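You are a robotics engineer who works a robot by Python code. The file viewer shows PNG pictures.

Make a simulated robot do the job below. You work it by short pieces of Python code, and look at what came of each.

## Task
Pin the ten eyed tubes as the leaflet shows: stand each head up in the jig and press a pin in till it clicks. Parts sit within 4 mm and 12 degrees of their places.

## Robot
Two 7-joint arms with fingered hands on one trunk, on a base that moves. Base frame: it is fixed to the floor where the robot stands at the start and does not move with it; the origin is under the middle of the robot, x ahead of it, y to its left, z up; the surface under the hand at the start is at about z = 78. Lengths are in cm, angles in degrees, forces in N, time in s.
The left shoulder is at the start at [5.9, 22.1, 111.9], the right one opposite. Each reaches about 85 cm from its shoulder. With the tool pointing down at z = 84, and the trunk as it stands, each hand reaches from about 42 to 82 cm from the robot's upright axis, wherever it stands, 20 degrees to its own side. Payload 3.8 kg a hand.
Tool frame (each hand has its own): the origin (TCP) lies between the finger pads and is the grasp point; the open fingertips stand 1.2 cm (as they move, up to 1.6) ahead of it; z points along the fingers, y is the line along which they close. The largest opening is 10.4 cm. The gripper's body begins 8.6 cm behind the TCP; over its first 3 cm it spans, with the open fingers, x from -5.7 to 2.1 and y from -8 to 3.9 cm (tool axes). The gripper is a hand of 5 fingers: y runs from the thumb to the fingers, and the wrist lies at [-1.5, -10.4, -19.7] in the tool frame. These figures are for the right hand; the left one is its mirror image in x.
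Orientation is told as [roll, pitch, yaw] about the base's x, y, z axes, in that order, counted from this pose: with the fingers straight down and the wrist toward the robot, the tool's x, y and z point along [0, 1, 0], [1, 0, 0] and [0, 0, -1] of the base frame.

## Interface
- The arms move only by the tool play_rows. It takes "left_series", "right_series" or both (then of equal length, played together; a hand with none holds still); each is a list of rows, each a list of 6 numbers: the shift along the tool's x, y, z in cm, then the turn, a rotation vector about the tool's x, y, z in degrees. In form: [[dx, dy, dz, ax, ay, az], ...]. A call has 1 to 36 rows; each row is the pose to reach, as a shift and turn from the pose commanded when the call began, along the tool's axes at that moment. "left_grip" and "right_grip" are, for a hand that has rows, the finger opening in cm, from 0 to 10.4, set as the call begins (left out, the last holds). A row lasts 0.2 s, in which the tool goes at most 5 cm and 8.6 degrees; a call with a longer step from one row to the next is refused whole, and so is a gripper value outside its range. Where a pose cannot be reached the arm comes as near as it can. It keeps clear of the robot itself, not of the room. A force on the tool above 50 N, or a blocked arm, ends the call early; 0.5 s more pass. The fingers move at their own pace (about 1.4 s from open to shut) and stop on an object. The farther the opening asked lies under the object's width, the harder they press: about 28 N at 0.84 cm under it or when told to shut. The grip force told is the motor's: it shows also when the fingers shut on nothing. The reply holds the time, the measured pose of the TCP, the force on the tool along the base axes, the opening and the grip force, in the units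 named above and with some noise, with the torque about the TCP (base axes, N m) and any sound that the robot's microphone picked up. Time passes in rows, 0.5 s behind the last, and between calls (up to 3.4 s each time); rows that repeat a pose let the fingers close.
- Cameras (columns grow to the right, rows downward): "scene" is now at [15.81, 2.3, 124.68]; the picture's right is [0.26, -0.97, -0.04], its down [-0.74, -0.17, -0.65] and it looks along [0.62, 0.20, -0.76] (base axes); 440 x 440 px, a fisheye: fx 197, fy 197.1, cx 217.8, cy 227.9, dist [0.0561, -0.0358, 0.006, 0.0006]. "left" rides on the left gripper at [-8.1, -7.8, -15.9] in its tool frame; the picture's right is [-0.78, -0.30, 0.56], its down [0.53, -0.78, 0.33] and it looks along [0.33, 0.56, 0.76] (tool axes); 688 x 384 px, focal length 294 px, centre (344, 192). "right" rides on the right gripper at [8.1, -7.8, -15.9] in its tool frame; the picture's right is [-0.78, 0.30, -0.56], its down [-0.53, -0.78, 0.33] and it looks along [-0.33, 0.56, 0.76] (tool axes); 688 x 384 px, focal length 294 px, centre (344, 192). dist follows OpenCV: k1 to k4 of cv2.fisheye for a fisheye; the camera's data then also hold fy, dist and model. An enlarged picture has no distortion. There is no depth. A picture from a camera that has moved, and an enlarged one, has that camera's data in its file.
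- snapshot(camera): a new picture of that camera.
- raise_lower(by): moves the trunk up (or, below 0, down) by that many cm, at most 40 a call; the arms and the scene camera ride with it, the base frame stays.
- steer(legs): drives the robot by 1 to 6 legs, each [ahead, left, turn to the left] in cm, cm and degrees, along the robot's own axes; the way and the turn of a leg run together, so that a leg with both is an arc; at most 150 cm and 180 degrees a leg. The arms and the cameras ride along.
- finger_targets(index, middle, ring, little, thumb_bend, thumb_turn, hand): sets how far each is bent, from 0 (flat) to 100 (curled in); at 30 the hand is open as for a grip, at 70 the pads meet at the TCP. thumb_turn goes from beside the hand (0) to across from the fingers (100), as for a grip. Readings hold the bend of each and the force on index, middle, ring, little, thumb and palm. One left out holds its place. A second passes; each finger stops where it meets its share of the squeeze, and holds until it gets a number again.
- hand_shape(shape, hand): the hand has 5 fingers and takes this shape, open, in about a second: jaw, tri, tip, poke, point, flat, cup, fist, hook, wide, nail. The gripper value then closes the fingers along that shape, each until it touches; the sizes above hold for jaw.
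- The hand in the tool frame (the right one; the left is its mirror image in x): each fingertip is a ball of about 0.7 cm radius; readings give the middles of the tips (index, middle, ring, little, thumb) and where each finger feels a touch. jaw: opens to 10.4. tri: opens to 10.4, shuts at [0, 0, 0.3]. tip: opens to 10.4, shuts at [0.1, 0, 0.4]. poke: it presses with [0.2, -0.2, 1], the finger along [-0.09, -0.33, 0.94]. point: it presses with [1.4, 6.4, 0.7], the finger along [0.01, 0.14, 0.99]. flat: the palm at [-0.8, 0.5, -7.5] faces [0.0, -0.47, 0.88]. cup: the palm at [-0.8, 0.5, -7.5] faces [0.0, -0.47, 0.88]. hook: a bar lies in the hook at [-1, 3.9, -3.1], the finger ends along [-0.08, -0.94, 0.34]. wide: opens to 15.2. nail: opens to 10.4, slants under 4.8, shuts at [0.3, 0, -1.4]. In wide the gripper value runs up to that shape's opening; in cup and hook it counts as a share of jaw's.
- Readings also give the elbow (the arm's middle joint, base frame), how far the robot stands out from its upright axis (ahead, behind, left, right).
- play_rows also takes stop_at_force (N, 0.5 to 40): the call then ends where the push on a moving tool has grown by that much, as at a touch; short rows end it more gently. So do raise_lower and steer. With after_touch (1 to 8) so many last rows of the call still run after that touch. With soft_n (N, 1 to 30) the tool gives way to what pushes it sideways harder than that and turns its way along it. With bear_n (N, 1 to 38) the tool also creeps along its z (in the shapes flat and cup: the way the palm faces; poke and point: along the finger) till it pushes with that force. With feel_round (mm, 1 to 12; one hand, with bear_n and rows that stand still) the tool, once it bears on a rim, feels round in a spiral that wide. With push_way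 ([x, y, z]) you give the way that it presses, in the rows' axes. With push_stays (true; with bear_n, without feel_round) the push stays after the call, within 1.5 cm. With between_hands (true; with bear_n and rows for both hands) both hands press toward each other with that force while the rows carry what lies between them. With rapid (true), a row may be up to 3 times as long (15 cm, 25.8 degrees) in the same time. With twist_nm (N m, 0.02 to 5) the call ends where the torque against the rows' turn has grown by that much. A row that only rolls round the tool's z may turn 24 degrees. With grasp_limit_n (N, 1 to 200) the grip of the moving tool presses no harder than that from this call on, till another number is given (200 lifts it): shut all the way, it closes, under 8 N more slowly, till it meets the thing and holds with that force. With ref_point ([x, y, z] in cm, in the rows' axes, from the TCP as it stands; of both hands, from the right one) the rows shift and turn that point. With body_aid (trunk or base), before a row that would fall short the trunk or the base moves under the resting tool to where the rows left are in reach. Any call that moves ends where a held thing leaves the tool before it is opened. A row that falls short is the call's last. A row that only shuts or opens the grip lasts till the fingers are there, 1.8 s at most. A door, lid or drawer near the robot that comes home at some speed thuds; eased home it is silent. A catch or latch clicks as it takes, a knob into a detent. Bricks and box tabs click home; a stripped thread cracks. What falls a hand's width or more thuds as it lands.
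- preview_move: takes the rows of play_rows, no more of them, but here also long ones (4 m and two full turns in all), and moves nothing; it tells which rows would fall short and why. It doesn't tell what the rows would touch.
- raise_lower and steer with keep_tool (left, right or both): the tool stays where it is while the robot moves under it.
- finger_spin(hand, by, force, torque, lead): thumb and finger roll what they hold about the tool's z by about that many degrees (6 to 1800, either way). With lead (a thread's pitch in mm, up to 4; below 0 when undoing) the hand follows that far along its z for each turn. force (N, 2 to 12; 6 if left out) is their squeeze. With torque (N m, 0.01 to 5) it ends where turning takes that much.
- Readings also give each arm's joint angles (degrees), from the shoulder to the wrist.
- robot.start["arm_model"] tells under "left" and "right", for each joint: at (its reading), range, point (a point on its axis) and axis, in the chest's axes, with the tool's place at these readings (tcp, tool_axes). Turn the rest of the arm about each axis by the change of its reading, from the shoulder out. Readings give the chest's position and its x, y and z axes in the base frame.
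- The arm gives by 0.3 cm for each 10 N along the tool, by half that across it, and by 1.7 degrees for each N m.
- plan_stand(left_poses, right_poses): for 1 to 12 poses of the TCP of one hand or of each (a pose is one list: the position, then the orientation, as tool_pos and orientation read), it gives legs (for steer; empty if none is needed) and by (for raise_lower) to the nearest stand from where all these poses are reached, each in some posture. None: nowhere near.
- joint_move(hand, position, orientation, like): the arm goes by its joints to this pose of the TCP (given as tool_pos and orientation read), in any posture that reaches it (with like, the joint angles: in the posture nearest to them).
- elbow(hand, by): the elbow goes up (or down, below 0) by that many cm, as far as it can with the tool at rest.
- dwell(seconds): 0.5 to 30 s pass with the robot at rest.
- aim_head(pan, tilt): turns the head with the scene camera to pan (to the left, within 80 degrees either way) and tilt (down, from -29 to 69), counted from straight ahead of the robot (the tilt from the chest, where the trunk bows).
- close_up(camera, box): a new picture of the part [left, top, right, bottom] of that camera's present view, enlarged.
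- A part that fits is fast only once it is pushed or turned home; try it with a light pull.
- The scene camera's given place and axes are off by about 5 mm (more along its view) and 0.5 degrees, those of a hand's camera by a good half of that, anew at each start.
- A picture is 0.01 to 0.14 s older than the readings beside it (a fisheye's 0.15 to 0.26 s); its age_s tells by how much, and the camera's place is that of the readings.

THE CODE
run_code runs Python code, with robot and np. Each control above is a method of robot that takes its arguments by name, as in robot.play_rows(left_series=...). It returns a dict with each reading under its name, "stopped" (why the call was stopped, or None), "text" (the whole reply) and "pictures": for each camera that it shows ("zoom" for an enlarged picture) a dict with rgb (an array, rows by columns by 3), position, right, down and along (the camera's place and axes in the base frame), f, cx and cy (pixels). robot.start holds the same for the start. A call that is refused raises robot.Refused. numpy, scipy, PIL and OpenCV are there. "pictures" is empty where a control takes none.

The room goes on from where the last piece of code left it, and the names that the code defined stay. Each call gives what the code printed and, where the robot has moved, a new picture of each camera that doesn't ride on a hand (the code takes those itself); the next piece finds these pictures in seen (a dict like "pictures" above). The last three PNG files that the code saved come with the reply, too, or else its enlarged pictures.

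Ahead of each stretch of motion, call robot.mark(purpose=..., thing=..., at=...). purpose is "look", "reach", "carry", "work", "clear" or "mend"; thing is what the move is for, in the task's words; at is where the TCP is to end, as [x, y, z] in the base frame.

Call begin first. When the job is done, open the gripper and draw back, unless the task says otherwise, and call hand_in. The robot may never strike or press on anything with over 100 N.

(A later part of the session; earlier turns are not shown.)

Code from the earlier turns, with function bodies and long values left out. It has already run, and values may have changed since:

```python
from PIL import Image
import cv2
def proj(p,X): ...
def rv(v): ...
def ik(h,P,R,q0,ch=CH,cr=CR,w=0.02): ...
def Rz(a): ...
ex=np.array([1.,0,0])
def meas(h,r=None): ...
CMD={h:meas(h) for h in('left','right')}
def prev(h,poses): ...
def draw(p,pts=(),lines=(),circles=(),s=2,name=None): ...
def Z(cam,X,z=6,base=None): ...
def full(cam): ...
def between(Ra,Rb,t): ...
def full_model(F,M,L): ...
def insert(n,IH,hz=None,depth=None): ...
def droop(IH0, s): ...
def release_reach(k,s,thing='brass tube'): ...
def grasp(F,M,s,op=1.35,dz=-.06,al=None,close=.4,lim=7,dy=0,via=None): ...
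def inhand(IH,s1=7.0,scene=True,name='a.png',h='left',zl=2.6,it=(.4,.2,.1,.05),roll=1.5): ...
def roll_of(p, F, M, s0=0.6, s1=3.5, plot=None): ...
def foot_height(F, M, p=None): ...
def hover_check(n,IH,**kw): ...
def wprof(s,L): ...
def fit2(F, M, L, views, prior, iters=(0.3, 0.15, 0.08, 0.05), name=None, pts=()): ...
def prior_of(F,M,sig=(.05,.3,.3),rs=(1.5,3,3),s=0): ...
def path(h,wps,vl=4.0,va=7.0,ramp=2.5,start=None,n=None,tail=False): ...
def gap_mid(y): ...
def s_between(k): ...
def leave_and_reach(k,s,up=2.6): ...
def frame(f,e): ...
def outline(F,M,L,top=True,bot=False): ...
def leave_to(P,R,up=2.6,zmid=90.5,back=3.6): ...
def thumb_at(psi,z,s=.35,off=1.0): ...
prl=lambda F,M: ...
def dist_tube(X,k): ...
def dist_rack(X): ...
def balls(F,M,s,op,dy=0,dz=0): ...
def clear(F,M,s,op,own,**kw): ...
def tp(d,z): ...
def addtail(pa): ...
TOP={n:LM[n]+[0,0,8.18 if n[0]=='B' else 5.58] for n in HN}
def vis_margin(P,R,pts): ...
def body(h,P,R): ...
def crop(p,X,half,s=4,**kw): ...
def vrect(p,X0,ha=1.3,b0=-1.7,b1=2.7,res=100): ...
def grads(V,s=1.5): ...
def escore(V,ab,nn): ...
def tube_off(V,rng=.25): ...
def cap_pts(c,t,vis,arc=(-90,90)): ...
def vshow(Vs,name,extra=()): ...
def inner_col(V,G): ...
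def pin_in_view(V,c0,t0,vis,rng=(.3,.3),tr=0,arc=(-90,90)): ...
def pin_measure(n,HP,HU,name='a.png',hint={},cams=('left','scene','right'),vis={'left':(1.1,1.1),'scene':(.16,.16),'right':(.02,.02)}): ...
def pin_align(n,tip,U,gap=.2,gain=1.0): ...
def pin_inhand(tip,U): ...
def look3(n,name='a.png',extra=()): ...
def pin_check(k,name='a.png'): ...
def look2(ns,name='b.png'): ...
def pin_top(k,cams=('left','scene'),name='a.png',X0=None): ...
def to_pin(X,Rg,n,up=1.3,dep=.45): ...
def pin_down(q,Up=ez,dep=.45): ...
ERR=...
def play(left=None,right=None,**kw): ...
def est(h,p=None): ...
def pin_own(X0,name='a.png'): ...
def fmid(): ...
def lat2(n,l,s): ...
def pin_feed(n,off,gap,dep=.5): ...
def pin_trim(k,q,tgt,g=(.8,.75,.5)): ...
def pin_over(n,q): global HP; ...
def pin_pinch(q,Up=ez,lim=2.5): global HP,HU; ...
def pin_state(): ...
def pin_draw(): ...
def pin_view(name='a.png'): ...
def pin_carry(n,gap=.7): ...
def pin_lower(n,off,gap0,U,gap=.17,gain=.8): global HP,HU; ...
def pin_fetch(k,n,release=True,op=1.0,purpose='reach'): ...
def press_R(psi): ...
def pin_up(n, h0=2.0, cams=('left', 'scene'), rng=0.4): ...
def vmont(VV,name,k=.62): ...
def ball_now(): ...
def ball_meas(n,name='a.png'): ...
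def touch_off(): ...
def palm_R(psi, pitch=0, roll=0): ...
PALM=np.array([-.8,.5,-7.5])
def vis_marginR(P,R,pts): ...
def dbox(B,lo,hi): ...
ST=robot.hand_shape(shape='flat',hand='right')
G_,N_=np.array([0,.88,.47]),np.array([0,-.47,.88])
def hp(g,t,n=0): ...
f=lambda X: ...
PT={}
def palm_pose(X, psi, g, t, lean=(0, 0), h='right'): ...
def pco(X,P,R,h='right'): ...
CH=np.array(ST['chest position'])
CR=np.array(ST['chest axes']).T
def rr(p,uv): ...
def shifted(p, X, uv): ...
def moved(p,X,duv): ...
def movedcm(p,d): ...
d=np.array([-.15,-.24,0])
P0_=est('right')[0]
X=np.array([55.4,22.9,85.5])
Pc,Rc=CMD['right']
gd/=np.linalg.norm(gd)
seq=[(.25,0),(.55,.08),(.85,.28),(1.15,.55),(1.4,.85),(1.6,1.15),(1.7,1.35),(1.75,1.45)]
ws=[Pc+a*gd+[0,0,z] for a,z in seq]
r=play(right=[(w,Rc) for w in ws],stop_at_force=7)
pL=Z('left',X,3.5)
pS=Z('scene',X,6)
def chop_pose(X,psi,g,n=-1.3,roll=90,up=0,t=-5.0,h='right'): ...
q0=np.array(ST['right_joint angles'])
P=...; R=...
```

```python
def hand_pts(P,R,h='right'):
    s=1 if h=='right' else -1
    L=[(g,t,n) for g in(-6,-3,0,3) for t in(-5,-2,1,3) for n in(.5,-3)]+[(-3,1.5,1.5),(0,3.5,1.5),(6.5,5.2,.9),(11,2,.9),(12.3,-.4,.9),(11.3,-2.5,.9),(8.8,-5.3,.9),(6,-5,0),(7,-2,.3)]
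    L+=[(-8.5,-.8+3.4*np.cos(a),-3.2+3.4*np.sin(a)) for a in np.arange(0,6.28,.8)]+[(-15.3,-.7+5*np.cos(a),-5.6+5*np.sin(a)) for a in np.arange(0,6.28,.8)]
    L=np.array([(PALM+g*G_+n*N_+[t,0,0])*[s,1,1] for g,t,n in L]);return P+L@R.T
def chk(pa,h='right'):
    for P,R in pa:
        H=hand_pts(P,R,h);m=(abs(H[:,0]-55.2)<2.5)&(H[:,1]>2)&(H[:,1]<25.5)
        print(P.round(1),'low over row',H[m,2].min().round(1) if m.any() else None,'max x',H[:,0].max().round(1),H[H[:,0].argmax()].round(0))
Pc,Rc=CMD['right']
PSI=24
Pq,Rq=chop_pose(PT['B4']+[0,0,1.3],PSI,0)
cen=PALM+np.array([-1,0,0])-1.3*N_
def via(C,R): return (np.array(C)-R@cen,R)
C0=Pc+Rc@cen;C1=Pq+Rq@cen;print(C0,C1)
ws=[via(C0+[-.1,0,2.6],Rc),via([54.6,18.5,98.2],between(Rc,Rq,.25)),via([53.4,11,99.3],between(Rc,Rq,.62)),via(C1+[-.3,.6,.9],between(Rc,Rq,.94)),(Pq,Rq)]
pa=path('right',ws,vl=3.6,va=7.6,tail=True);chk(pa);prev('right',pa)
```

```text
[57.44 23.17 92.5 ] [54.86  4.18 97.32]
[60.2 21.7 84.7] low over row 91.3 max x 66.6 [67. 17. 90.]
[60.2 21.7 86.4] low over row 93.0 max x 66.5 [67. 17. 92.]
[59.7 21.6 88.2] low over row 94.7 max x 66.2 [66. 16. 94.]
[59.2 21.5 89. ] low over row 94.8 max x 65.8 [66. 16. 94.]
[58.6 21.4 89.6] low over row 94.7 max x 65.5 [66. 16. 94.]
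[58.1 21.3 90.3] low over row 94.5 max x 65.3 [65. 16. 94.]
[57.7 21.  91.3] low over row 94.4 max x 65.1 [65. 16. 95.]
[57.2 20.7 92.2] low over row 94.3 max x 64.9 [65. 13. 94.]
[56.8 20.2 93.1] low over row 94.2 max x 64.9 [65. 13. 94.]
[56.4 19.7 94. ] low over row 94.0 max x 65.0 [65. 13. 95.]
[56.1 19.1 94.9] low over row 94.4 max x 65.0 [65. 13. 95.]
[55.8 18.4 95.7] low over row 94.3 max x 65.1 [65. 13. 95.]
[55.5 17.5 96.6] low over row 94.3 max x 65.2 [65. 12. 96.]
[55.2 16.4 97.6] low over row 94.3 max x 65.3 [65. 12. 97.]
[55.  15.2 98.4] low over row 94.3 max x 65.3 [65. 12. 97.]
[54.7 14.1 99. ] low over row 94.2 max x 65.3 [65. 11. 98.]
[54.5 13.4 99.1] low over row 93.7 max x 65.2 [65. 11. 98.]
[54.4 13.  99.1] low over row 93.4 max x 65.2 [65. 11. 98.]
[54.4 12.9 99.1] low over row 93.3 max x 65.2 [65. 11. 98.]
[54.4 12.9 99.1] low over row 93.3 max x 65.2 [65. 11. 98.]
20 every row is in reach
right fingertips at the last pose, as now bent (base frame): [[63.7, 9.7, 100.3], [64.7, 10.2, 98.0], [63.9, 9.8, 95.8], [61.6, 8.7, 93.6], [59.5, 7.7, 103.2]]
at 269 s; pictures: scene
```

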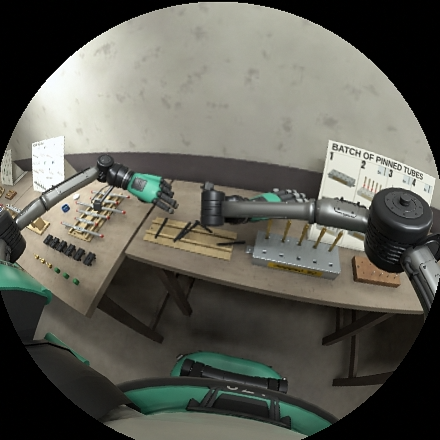

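```python
ws=[via(C0+[-.1,0,3.0],Rc),via([54.6,18.5,99.2],between(Rc,Rq,.25)),via([53.4,11,100.3],between(Rc,Rq,.62)),via(C1+[-.3,.6,1.4],between(Rc,Rq,.94)),(Pq,Rq)]
pa=path('right',ws,vl=3.6,va=7.6,tail=True)
robot.mark(purpose='reach',thing='pin in the fifth brass tube',at=[float(v) for v in Pq])
r=play(right=pa);print(r['right_joint angles'],r['right_elbow'],r['right_finger forces'])
look2(['B0','B1','B2','B3','B4'],'b.png')
X=hp(0,-1,0)
pL=Z('left',X,6);pS=Z('scene',X,6)
gr=[(hp(g,-5,n),hp(g,3,n)) for g in(-6,-3,0,3) for n in (0,)]+[(hp(-6,t,0),hp(3,t,0)) for t in(-5,-2.9,0,3)]
draw(pL,pts=[hp(0,-5,-1.3),hp(.5,-2.7,0)],s=2,name='a.png');draw(pS,pts=[hp(0,-5,-1.3),hp(.5,-2.7,0)],lines=gr,s=2,name='c.png');
```

```text
t=272.8 right pos [54.42 12.72 99.35] err [ 0.05 -0.16  0.23] rot [ 0.   0.  -0.1] F [-0.5, -0.6, 0.6] M [0.01, 0.0, -0.01] w 0.0 g 0.2 stopped None
   > right joints allow a turn about the tool's z of: [10.0, -140.0]
[29.6, 72.6, -40.2, 121.8, -157.3, -9.7, -47.4] [16.62, -25.95, 103.2] [0.1, 0.1, 0.1, 0.1, 0.1, 0.1]
at 273 s; pictures: scene, b.png, a.png, c.png
```

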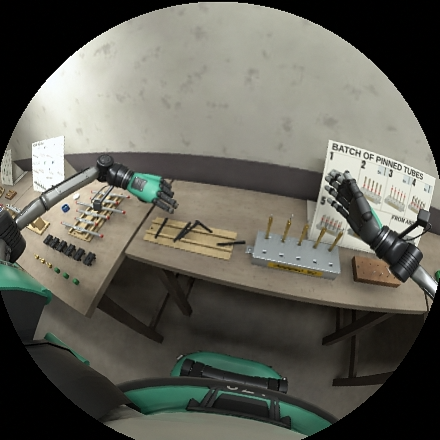

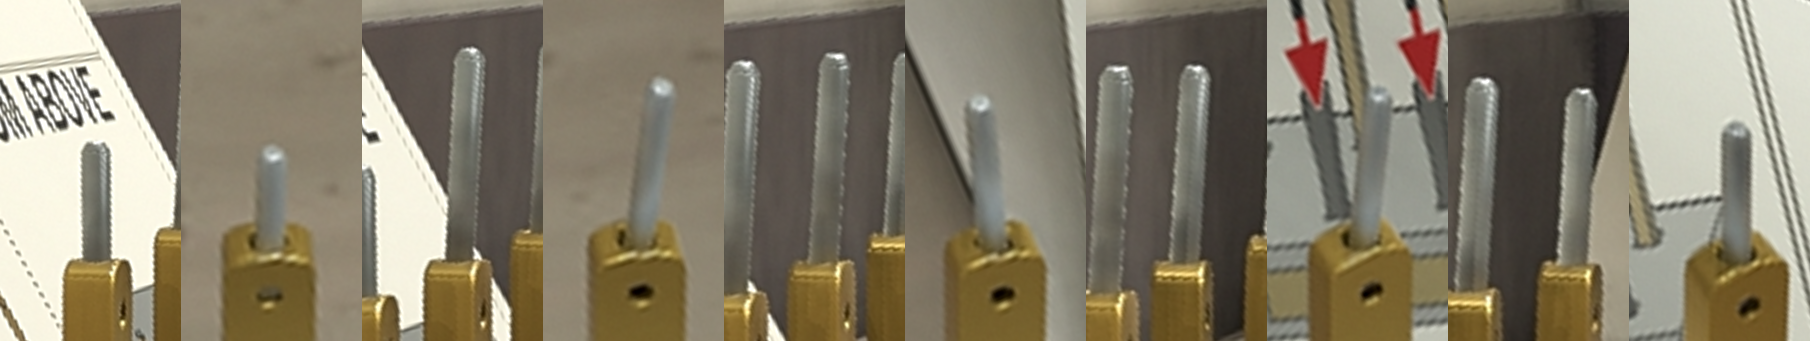

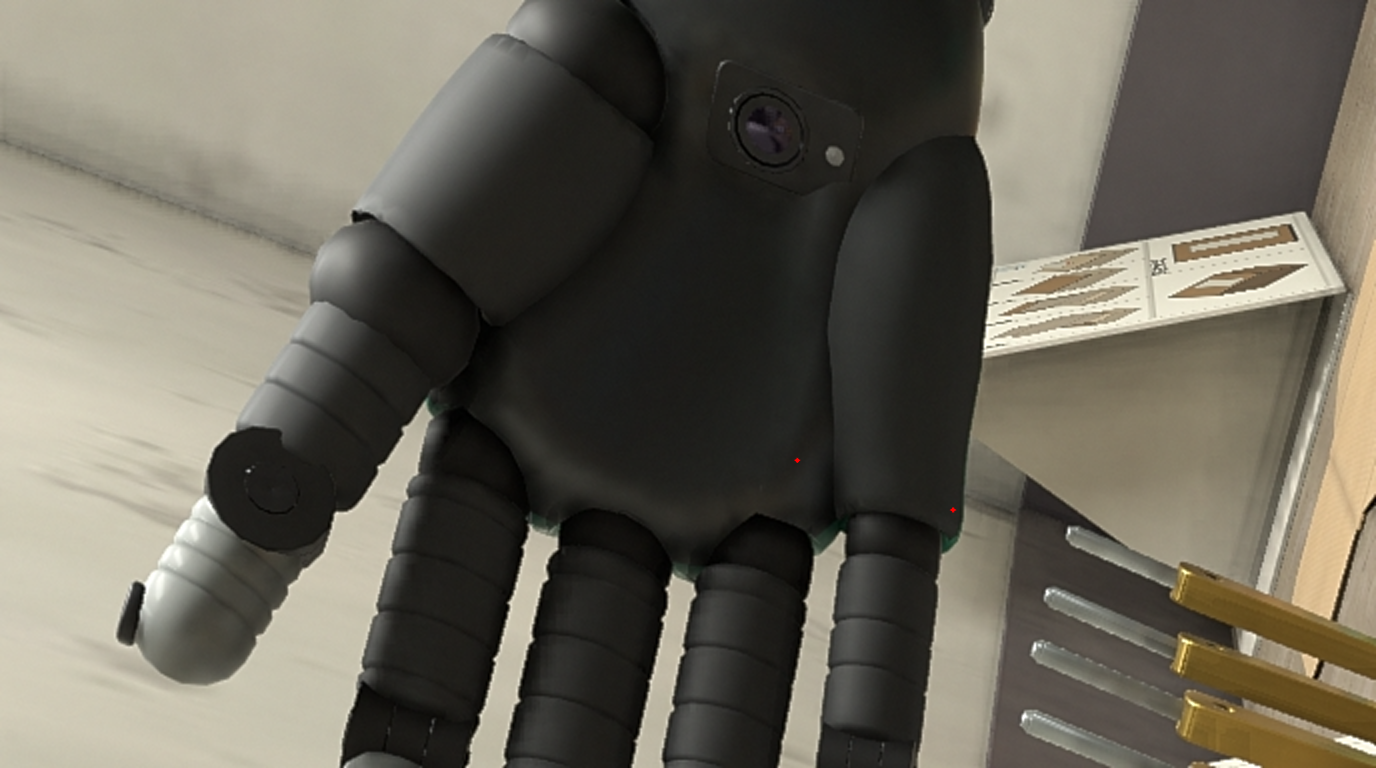

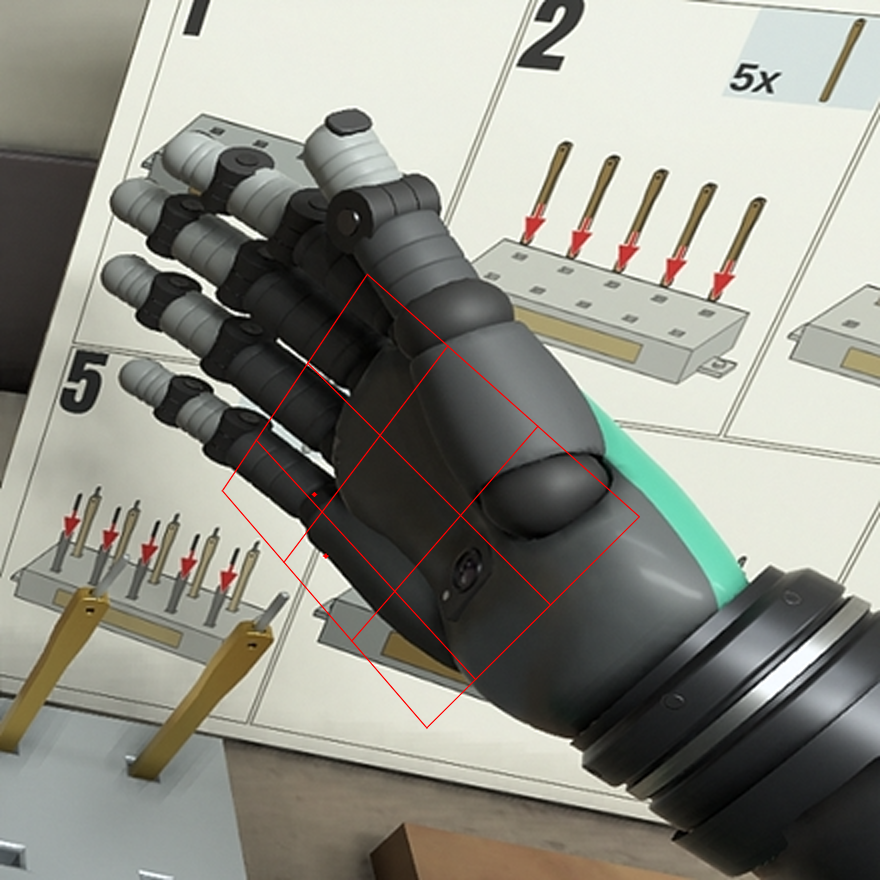

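```python
def planeview(p,n0,name,gr=(-13,5),tr=(-8,4),res=70,gam=.6,d=(0,0)):
    P,R=est('right');g=np.arange(gr[0],gr[1],1/res);t=np.arange(tr[1],tr[0],-1/res)
    L=PALM+g[None,:,None]*G_+n0*N_+t[:,None,None]*ex;uv=proj(p,P+L@R.T).astype(np.float32)
    im=cv2.remap(np.asarray(p['rgb']).astype(np.uint8),uv[...,0]-.5+d[0],uv[...,1]-.5+d[1],cv2.INTER_CUBIC);im=(255*(im/255.)**gam).astype(np.uint8).copy()
    for gg in range(gr[0],gr[1]):
        for tt in range(tr[0]+1,tr[1]+1):
            cv2.circle(im,(int((gg-gr[0])*res),int((tr[1]-tt)*res)),3 if gg==0 or tt==-5 else 2,(255,0,0) if gg==0 or tt==-5 else (255,255,0),-1)
    Image.fromarray(im).save(name);print(p['cam'],'camera in palm coords',pco(p['position'],P,R))
pL=Z('left',hp(-4,-3,-1),4);pS=Z('scene',hp(-4,-3,-1),6)
planeview(pL,-1.3,'a.png');planeview(pS,-1.3,'b.png')
P,R=est('right');print(pco(PT['B4'],P,R))
print(proj(pL,PT['B4']));draw(Z('left',TOP['B4']+[0,0,2],6),pts=[PT['B4'],PT['B3'],PT['B2'],PT['B1'],hp(0,-5,-1.3),hp(-3,-5,-1.3)],s=2,name='c.png');
```

```text
left camera in palm coords [18.01 -4.85 59.35]
scene camera in palm coords [-22.67  26.5   32.14]
[ 0.05 -6.44 -1.21]
[398.49 249.83]
at 273 s; pictures: a.png, b.png, c.png
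```

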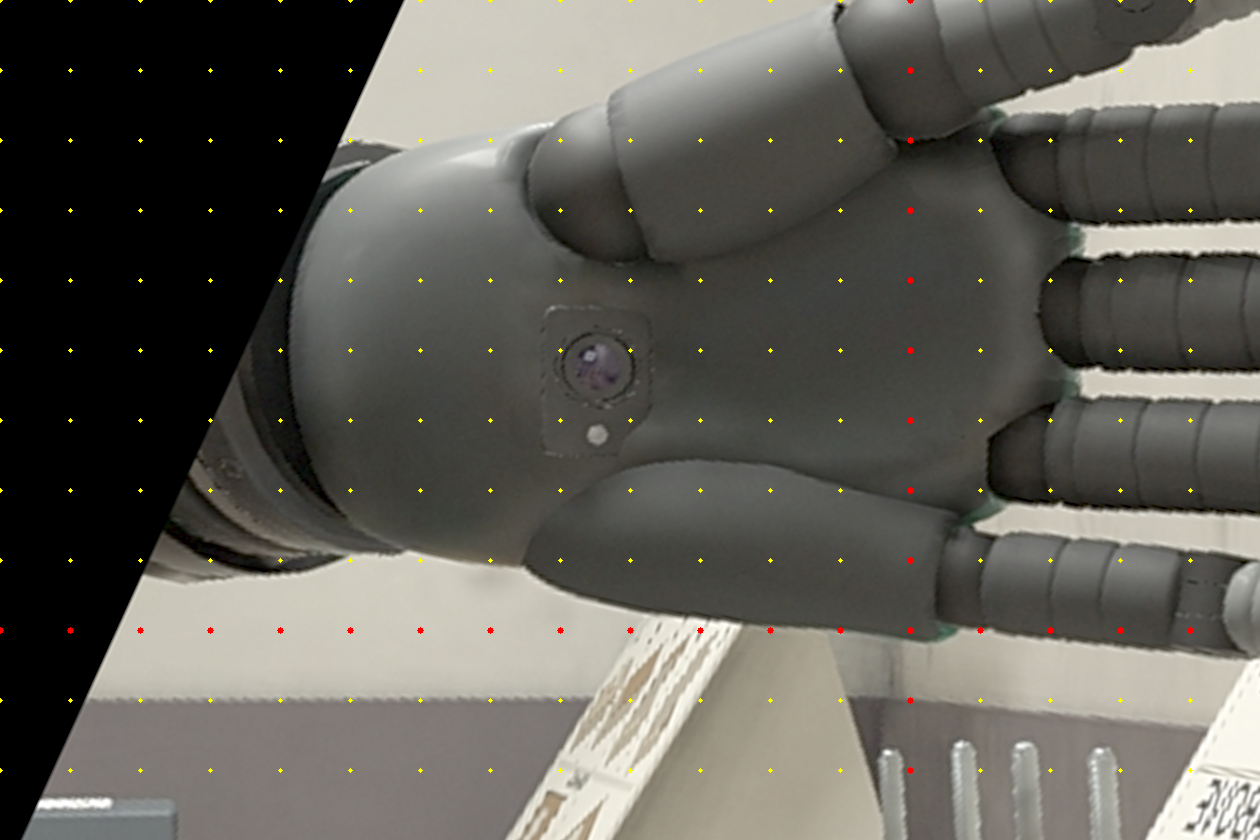

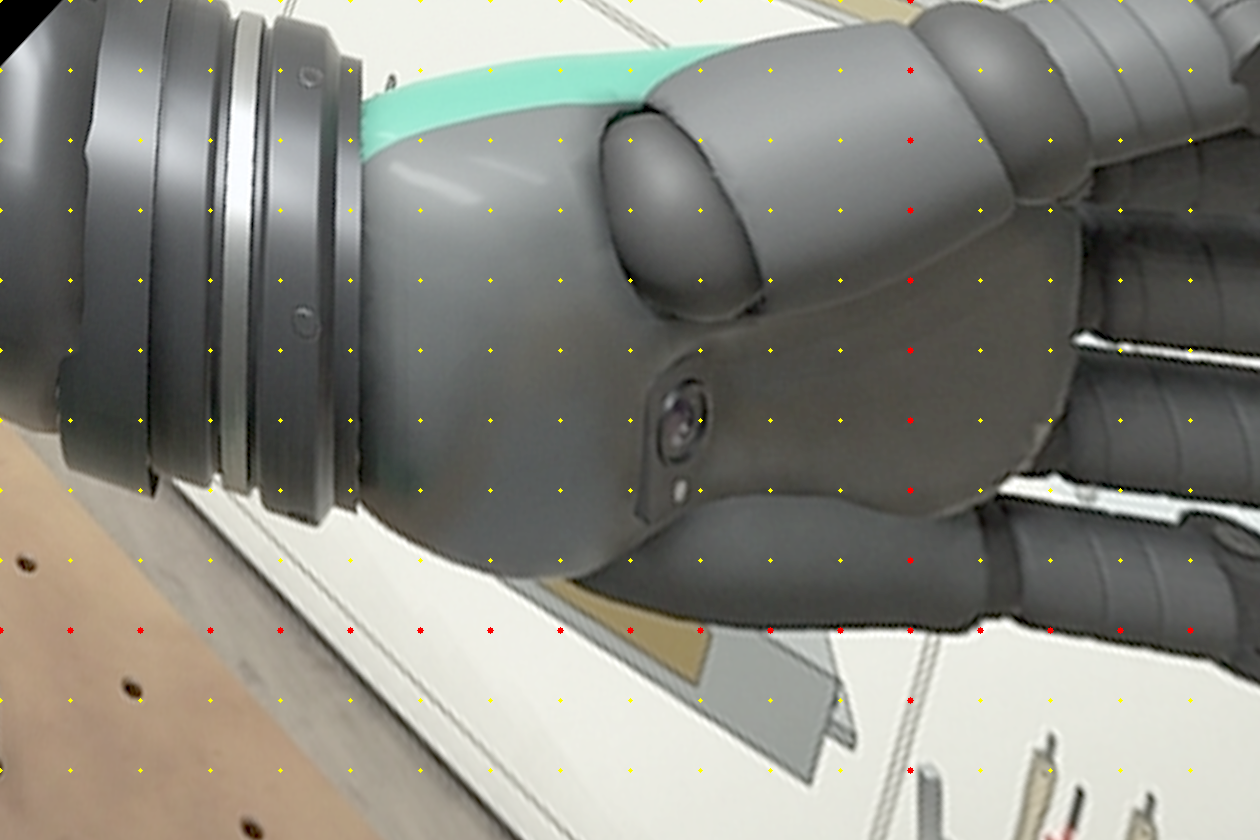

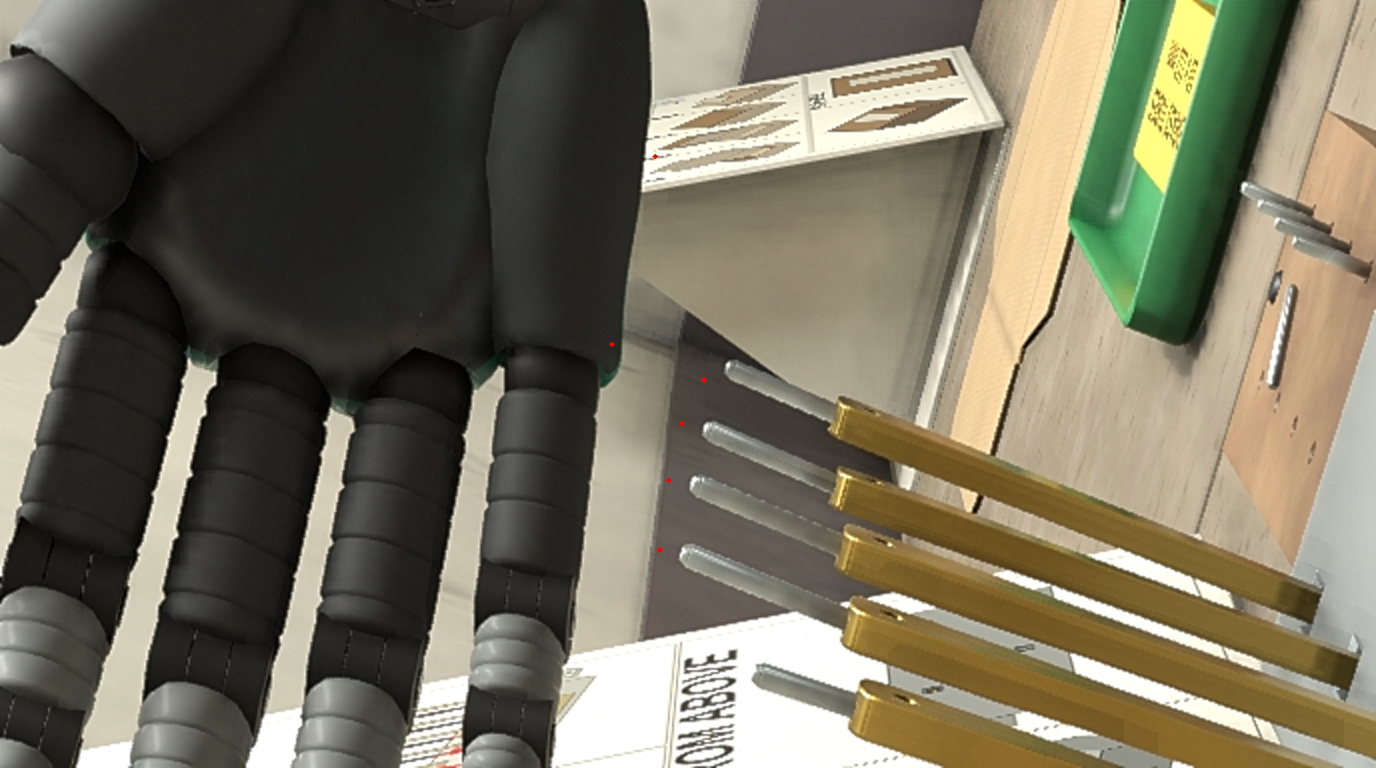

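```python
pR=full('right');P,R=est('right')
res=70;g=np.arange(-10,5,1/res);nn=np.arange(-6,2,1/res)
L=PALM+g[None,:,None]*G_+nn[:,None,None]*N_+np.array([-.8,0,0]);uv=proj(pR,P+L@R.T).astype(np.float32)
im=cv2.remap(np.asarray(pR['rgb']).astype(np.uint8),uv[...,0]-.5,uv[...,1]-.5,cv2.INTER_CUBIC).copy()
for gg in range(-10,5):
    for k in range(-6,2): cv2.circle(im,(int((gg+10)*res),int((k+6)*res)),3 if gg==0 or k==-3 else 2,(255,0,0) if gg==0 or k==-3 else (255,255,0),-1)
Image.fromarray(im).save('a.png');print(pco(pR['position'],P,R))
PLh,RLh=est('left')
def hpl(g,t,n): return PLh+RLh@((PALM+g*G_+n*N_+[t,0,0])*[-1,1,1])
pS=Z('scene',hpl(-3,-1,-3),8);print(pco(pS['position'],PLh,RLh,'left'))
draw(pS,pts=[hpl(g,t,-3.4) for g in(-8,-6,-4,-2,0,2) for t in(-2.8,-.8,1.2)],s=2,name='b.png')
Image.fromarray(pR['rgb']).resize((1376,768),Image.LANCZOS).save('c.png')
```

```text
[-11.23   8.79  -3.54]
[ 24.75   9.46 -48.78]
at 273 s; pictures: a.png, b.png, c.png
```

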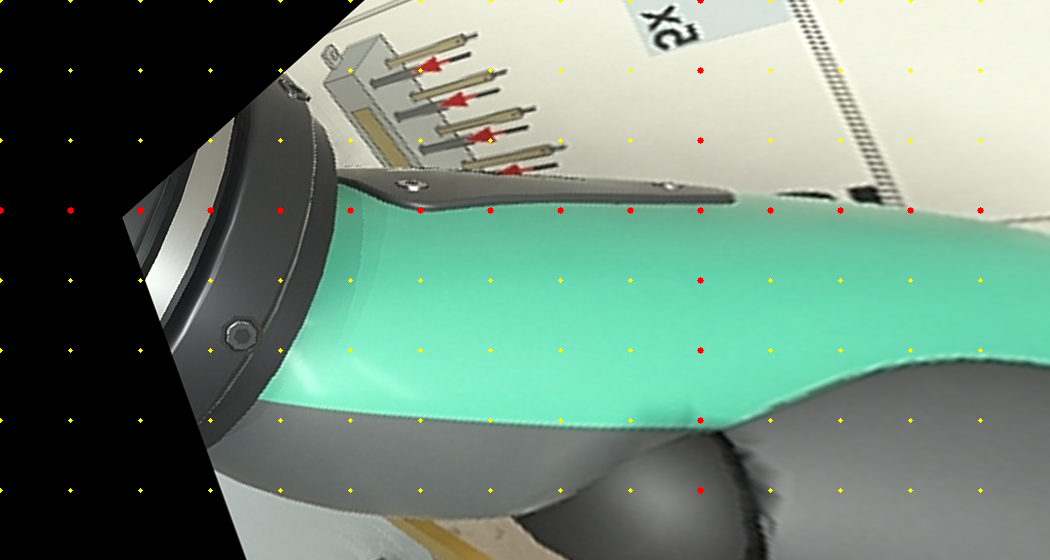

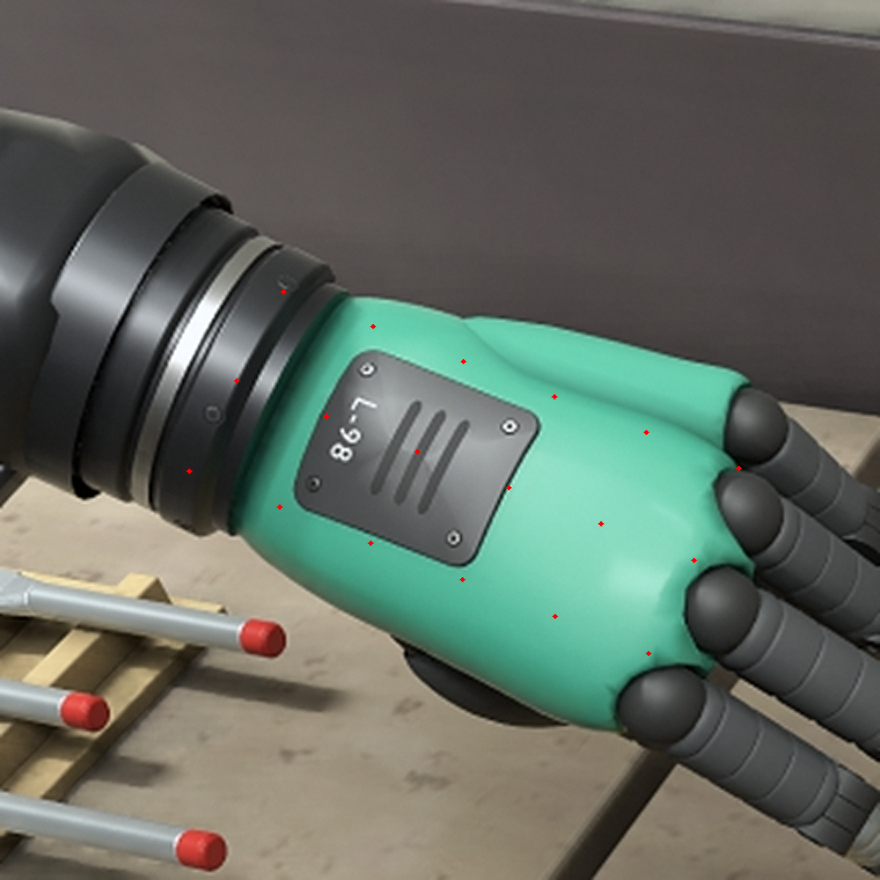

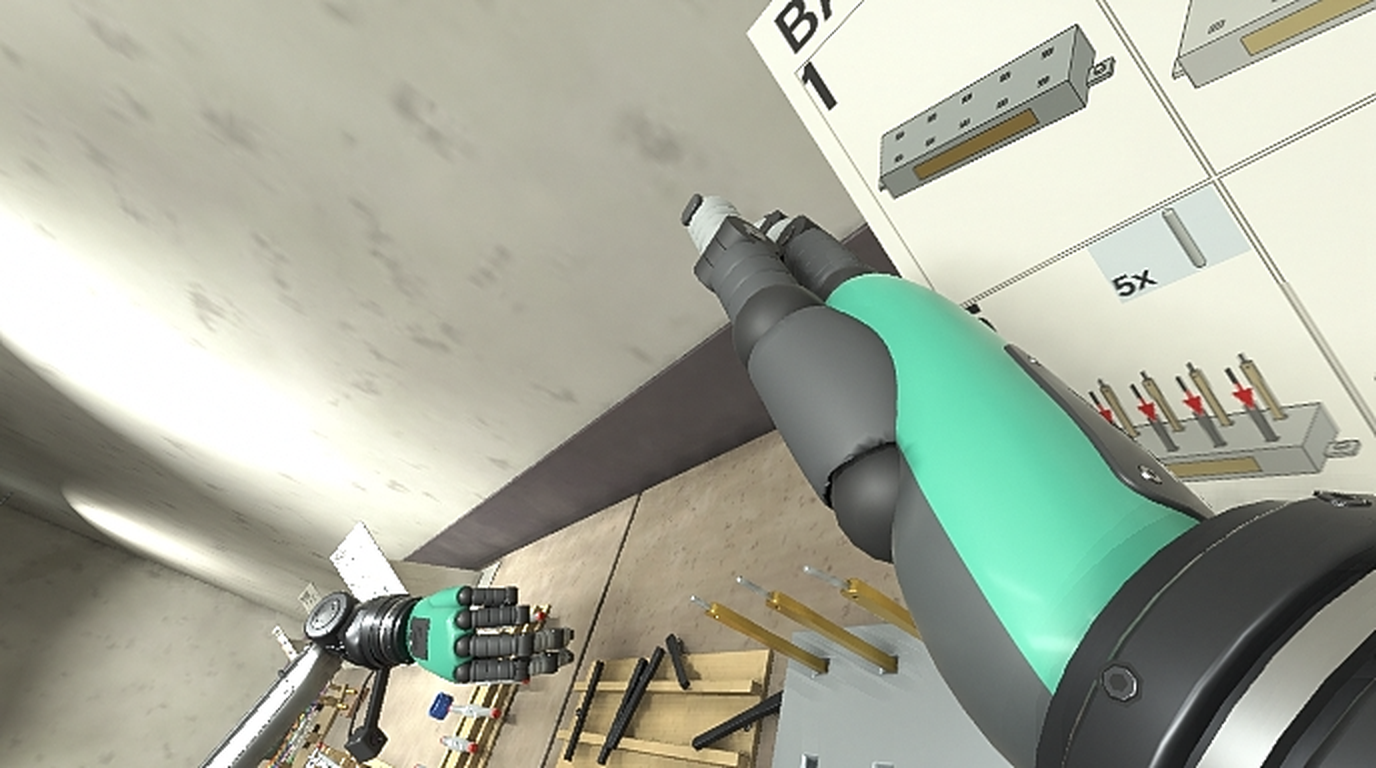

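```python
def back_pose(X,psi,g=-2.5,t=-1.0,up=-2,n=-3.3,roll=180):
    return chop_pose(X,psi,g,n=n,roll=roll,up=up,t=t)
q0=np.array(ST['right_joint angles'])
for psi in (5,15,24,35):
    q=q0+[0,0,0,0,0,0,0]
    for n in ['B4','B1','F4','F0']:
        P,R=back_pose(TOP[n]+[0,0,.6],psi,-2.5 if n[0]=='B' else -.8)
        q,e,mar,el=ik('right',P,R,q,CH,CR)
        print(psi,n,P,q.round(0),round(e,2),round(mar,1),el,'wrist',body('right',P,R)[5])
Pc,Rc=CMD['right']
Pq,Rq=back_pose(PT['B4']+[0,0,1.0],20)
C0=Pc+Rc@cen;C1=Pq+Rq@cen;print(C0,C1)
ws=[via((C0+C1)/2+[0,0,1.6],between(Rc,Rq,.5)),(Pq,Rq)]
pa=path('right',ws,vl=3.6,va=7.6,tail=True);chk(pa);prev('right',pa)
```

```text
5 B4 [ 61.03   3.21 100.79] [ 24.  48. -44. 113. -81. -48. -63.] 0.0 30.5 [ 17.95 -19.15  92.45] wrist [42.09  3.06 88.96]
5 B1 [ 61.33  17.01 100.79] [ 33.  27. -56. 106. -80. -53. -80.] 0.0 38.3 [22.99 -9.79 88.  ] wrist [42.4  16.86 88.96]
5 F4 [54.55  3.17 98.25] [ 12.  53. -44. 121. -88. -54. -61.] 0.0 23.2 [ 13.75 -20.76  93.09] wrist [35.61  3.02 86.42]
5 F0 [54.95 21.57 98.25] [ 26.  22. -61. 108. -88. -58. -82.] 0.0 36.1 [19.9  -7.34 85.74] wrist [36.02 21.42 86.42]
15 B4 [ 61.16   4.28 100.79] [ 32.  56. -53. 113. -85. -45. -49.] 0.0 31.3 [ 19.26 -21.5   95.83] wrist [42.54  0.85 88.96]
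15 B1 [ 61.46  18.08 100.79] [ 36.  32. -58. 107. -81. -46. -71.] 0.0 37.2 [ 23.63 -12.16  89.57] wrist [42.84 14.65 88.96]
15 F4 [54.73  3.95 98.25] [ 20.  61. -52. 120. -91. -52. -48.] 0.0 23.9 [ 15.44 -23.1   96.59] wrist [36.11  0.51 86.42]
15 F0 [55.13 22.35 98.25] [ 29.  28. -63. 110. -87. -52. -75.] 0.0 34.0 [ 20.84 -10.1   87.16] wrist [36.51 18.91 86.42]
24 B4 [ 61.11   5.25 100.79] [ 40.  60. -62. 111. -92. -44. -35.] 0.0 32.9 [ 20.36 -22.8   98.5 ] wrist [43.26 -1.05 88.96]
24 B1 [ 61.42  19.06 100.79] [ 40.  37. -62. 107. -84. -41. -60.] 0.0 37.2 [ 24.5  -14.06  91.36] wrist [43.56 12.75 88.96]
24 F4 [54.77  4.67 98.25] [ 28.  66. -60. 119. -97. -51. -36.] 0.0 25.4 [ 16.7  -24.34  99.22] wrist [36.92 -1.64 86.42]
24 F0 [55.18 23.07 98.25] [ 33.  33. -65. 111. -88. -46. -66.] 0.0 33.1 [ 21.97 -12.33  88.81] wrist [37.32 16.76 86.42]
35 B4 [ 60.85   6.41 100.79] [  51.   63.  -74.  108. -104.  -44.  -16.] 0.0 35.9 [ 21.64 -23.59 101.12] wrist [44.53 -3.18 88.96]
35 B1 [ 61.16  20.22 100.79] [ 48.  42. -70. 106. -92. -37. -42.] 0.0 38.4 [ 26.21 -16.08  94.36] wrist [44.83 10.62 88.96]
35 F4 [54.67  5.55 98.25] [  39.   69.  -71.  116. -107.  -50.  -19.] 0.0 28.4 [ 17.96 -25.09 101.57] wrist [38.35 -4.05 86.42]
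35 F0 [55.08 23.95 98.25] [ 40.  38. -71. 111. -93. -41. -52.] 0.0 33.4 [ 23.86 -14.66  91.4 ] wrist [38.75 14.35 86.42]
[54.86  4.18 97.32] [57.27  5.06 94.93]
[54.4 12.8 99.4] low over row 93.4 max x 65.2 [65. 11. 98.]
[ 54.7  12.7 100.1] low over row 93.5 max x 65.4 [65. 11. 98.]
[ 55.   12.4 101.2] low over row 93.7 max x 65.7 [66. 11. 99.]
[ 55.5  11.9 102.5] low over row 93.9 max x 66.0 [ 66.  11. 100.]
[ 56.   11.4 103.6] low over row 94.0 max x 66.3 [ 66.  11. 100.]
[ 56.5  10.9 104.3] low over row 94.0 max x 66.6 [ 67.  10. 100.]
[ 57.   10.3 104.7] low over row 93.9 max x 66.9 [ 67.  10. 100.]
[ 57.6   9.6 104.8] low over row 93.5 max x 67.2 [67. 10. 99.]
[ 58.2   8.9 104.7] low over row 93.3 max x 67.5 [68. 10. 99.]
[ 58.8   8.  104.6] low over row 93.3 max x 67.8 [68. 10. 99.]
[ 59.4   7.1 104.4] low over row 93.3 max x 68.2 [68. 10. 98.]
[ 60.1   6.1 104. ] low over row 93.3 max x 68.5 [69.  9. 98.]
[ 60.6   5.2 103.5] low over row 93.3 max x 68.8 [69.  9. 97.]
[ 60.9   4.7 103.1] low over row 93.3 max x 69.0 [69.  9. 97.]
[ 61.    4.6 103. ] low over row 93.2 max x 69.1 [69.  9. 97.]
[ 61.1   4.5 103. ] low over row 93.2 max x 69.1 [69.  9. 97.]
16 every row is in reach
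right fingertips at the last pose, as now bent (base frame): [[68.0, 5.8, 96.0], [68.3, 8.3, 96.0], [66.7, 10.1, 96.0], [63.6, 11.3, 96.1], [64.7, 1.5, 96.1]]
at 273 s; pictures: scene
```

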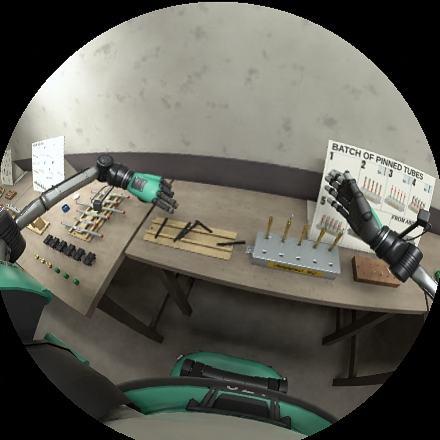

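```python
robot.mark(purpose='reach',thing='pin in the fifth brass tube',at=[float(v) for v in Pq])
ST=robot.hand_shape(shape='fist',hand='right');print(ST['right_bend'],ST['right_fingertips'],ST['right_finger forces'])
P,R=meas('right',ST)
print([pco(P+R@np.array(t),P,R).round(1) for t in ST['right_fingertips']])
prev('right',pa)
```

```text
[99.0, 97.0, 96.0, 95.0, 88.0, 65.0] [[0.47, -0.51, -5.73], [-0.98, -0.81, -5.33], [-2.56, -1.14, -5.59], [-3.86, -1.07, -5.99], [2.03, 2.17, -2.02]] [0.1, 0.0, 0.1, 0.0, 0.0, 0.0]
[array([-0.1,  1.3,  2. ]), array([-0.1, -0.2,  2.5]), array([-0.5, -1.8,  2.5]), array([-0.7, -3.1,  2.1]), array([4. , 2.8, 4. ])]
16 every row is in reach
right fingertips at the last pose, as now bent (base frame): [[58.1, 2.9, 98.3], [57.5, 4.3, 98.8], [56.6, 5.5, 98.7], [56.0, 6.7, 98.3], [62.5, 2.8, 100.2]]
at 274 s; pictures: scene
```

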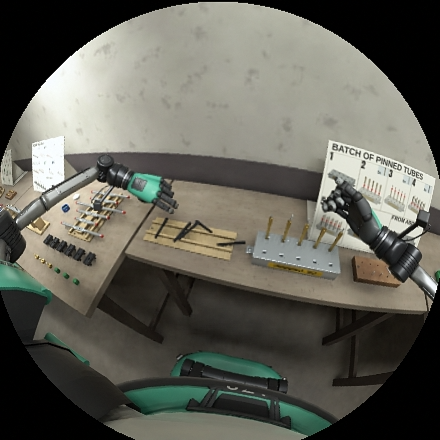

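```python
r=play(right=pa);print(r['right_joint angles'],r['right_elbow'],r['right_finger forces'])
X=TOP['B4']+[0,0,2]
pL=Z('left',X,6);pS=Z('scene',X,7);pR=Z('right',X,3)
P,R=est('right');print([pco(PT[n],P,R) for n in ('B4','B3')])
pts=[hp(g,-1,-3.3) for g in(-6.5,-4.5,-2.5,-.5,1.5)]+[PT['B4']]
draw(pL,pts=pts,s=2,name='a.png');draw(pS,pts=pts,s=2,name='b.png');draw(pR,pts=pts,s=2,name='c.png');
```

```text
t=277.1 right pos [ 60.98   4.43 102.98] err [-0.08 -0.09  0.01] rot [ 0.14 -0.38  0.2 ] F [-0.9, 1.0, -0.3] M [0.02, 0.0, -0.02] w 0.0 g 0.0 stopped None
   > right joints allow a turn about the tool's z of: [170.0, -180.0]
[12.3, 42.8, -24.2, 115.4, -103.3, -22.3, -40.5] [14.56, -17.51, 89.81] [0.0, 0.0, 0.1, 0.1, 0.0, 0.1]
[array([-2.44, -1.08, -4.31]), array([-0.64, -6.04, -3.97])]
at 277 s; pictures: scene, a.png, b.png, c.png
```

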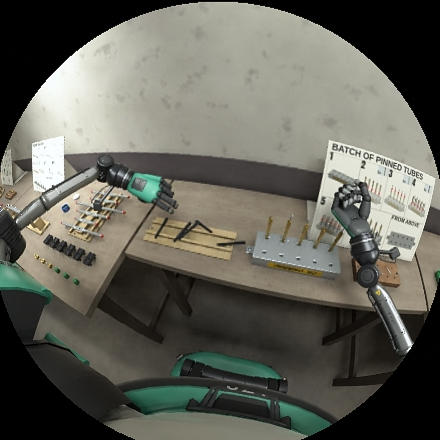

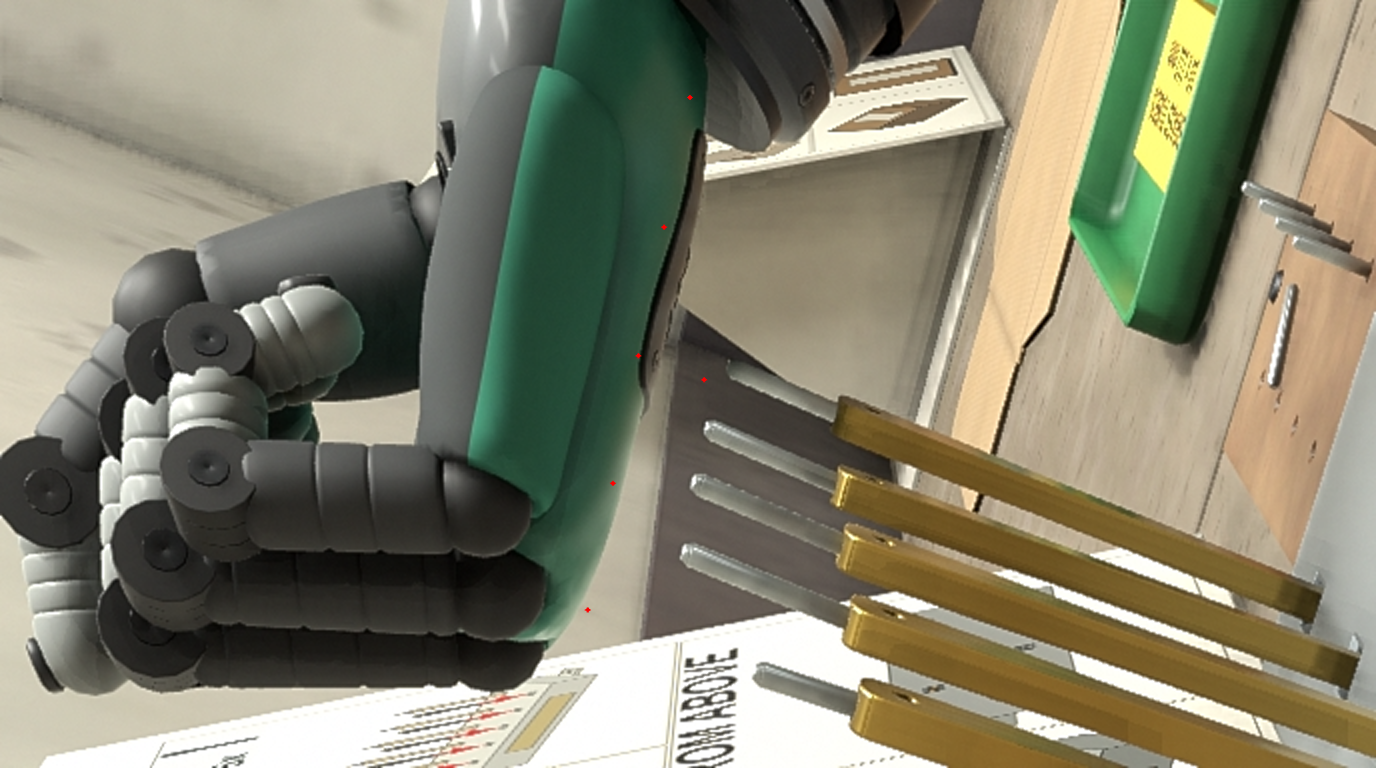

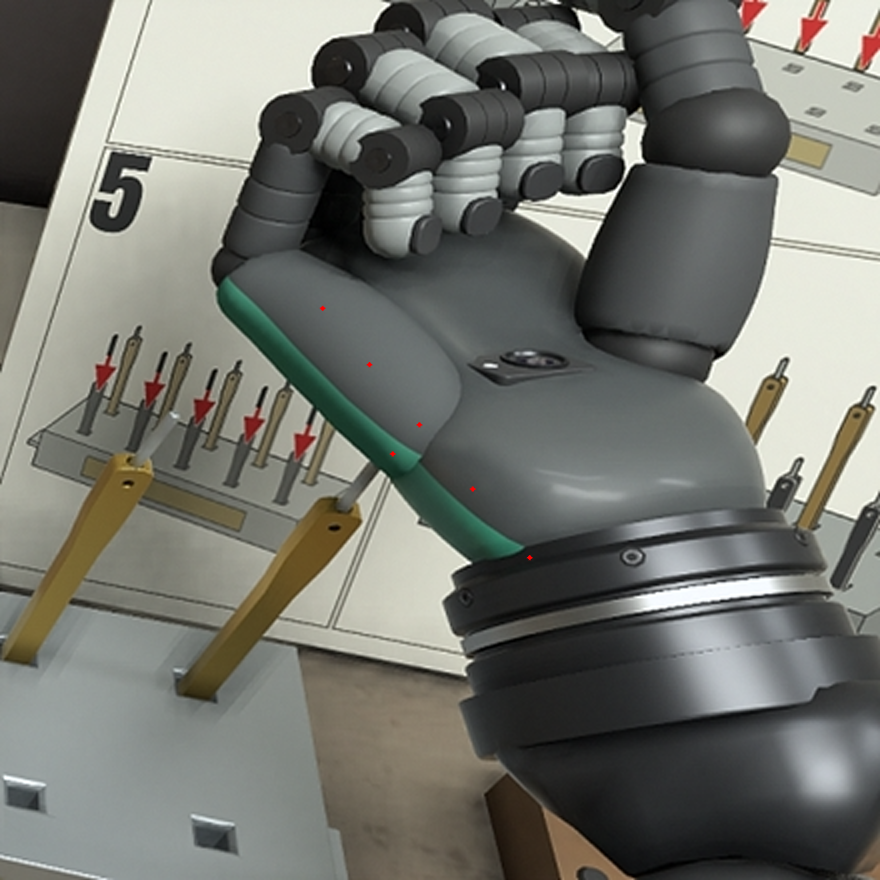

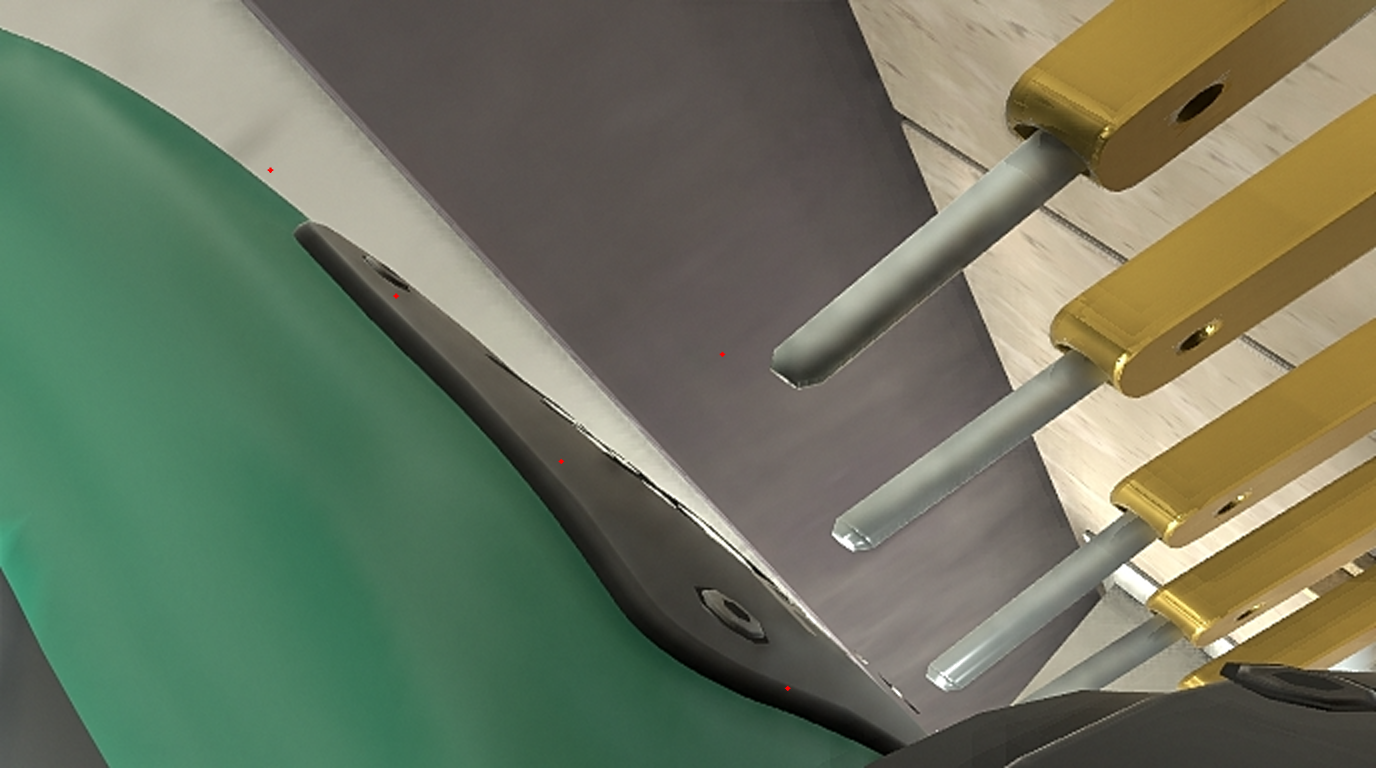

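```python
Pc,Rc=CMD['right']
robot.mark(purpose='work',thing='pin in the fifth brass tube',at=[float(v) for v in Pc-[0,0,2.3]])
r=play(right=[(Pc-[0,0,z],Rc) for z in (.4,.9,1.4,1.9,2.3)],stop_at_force=14);print(r['right_finger forces'])
P,R=meas('right',r);print('tube top',pco(TOP['B4'],P,R))
pR=Z('right',TOP['B4']+[0,0,.5],4);draw(pR,s=2,name='c.png');pL=Z('left',TOP['B4'],6);draw(pL,s=2,name='a.png');
```

```text
t=278.7 right pos [ 60.93   4.53 101.12] err [-0.13  0.01  0.45] rot [ 0.15 -0.16  0.25] F [0.4, 0.4, 7.3] M [0.04, 0.49, -0.04] w 0.0 g 0.0 stopped None
   > right joints allow a turn about the tool's z of: [160.0, -180.0]
[0.0, 0.0, 0.0, 0.0, 0.0, 7.0]
tube top [-2.18 -1.21 -4.19]
at 279 s; pictures: scene, c.png, a.png
```

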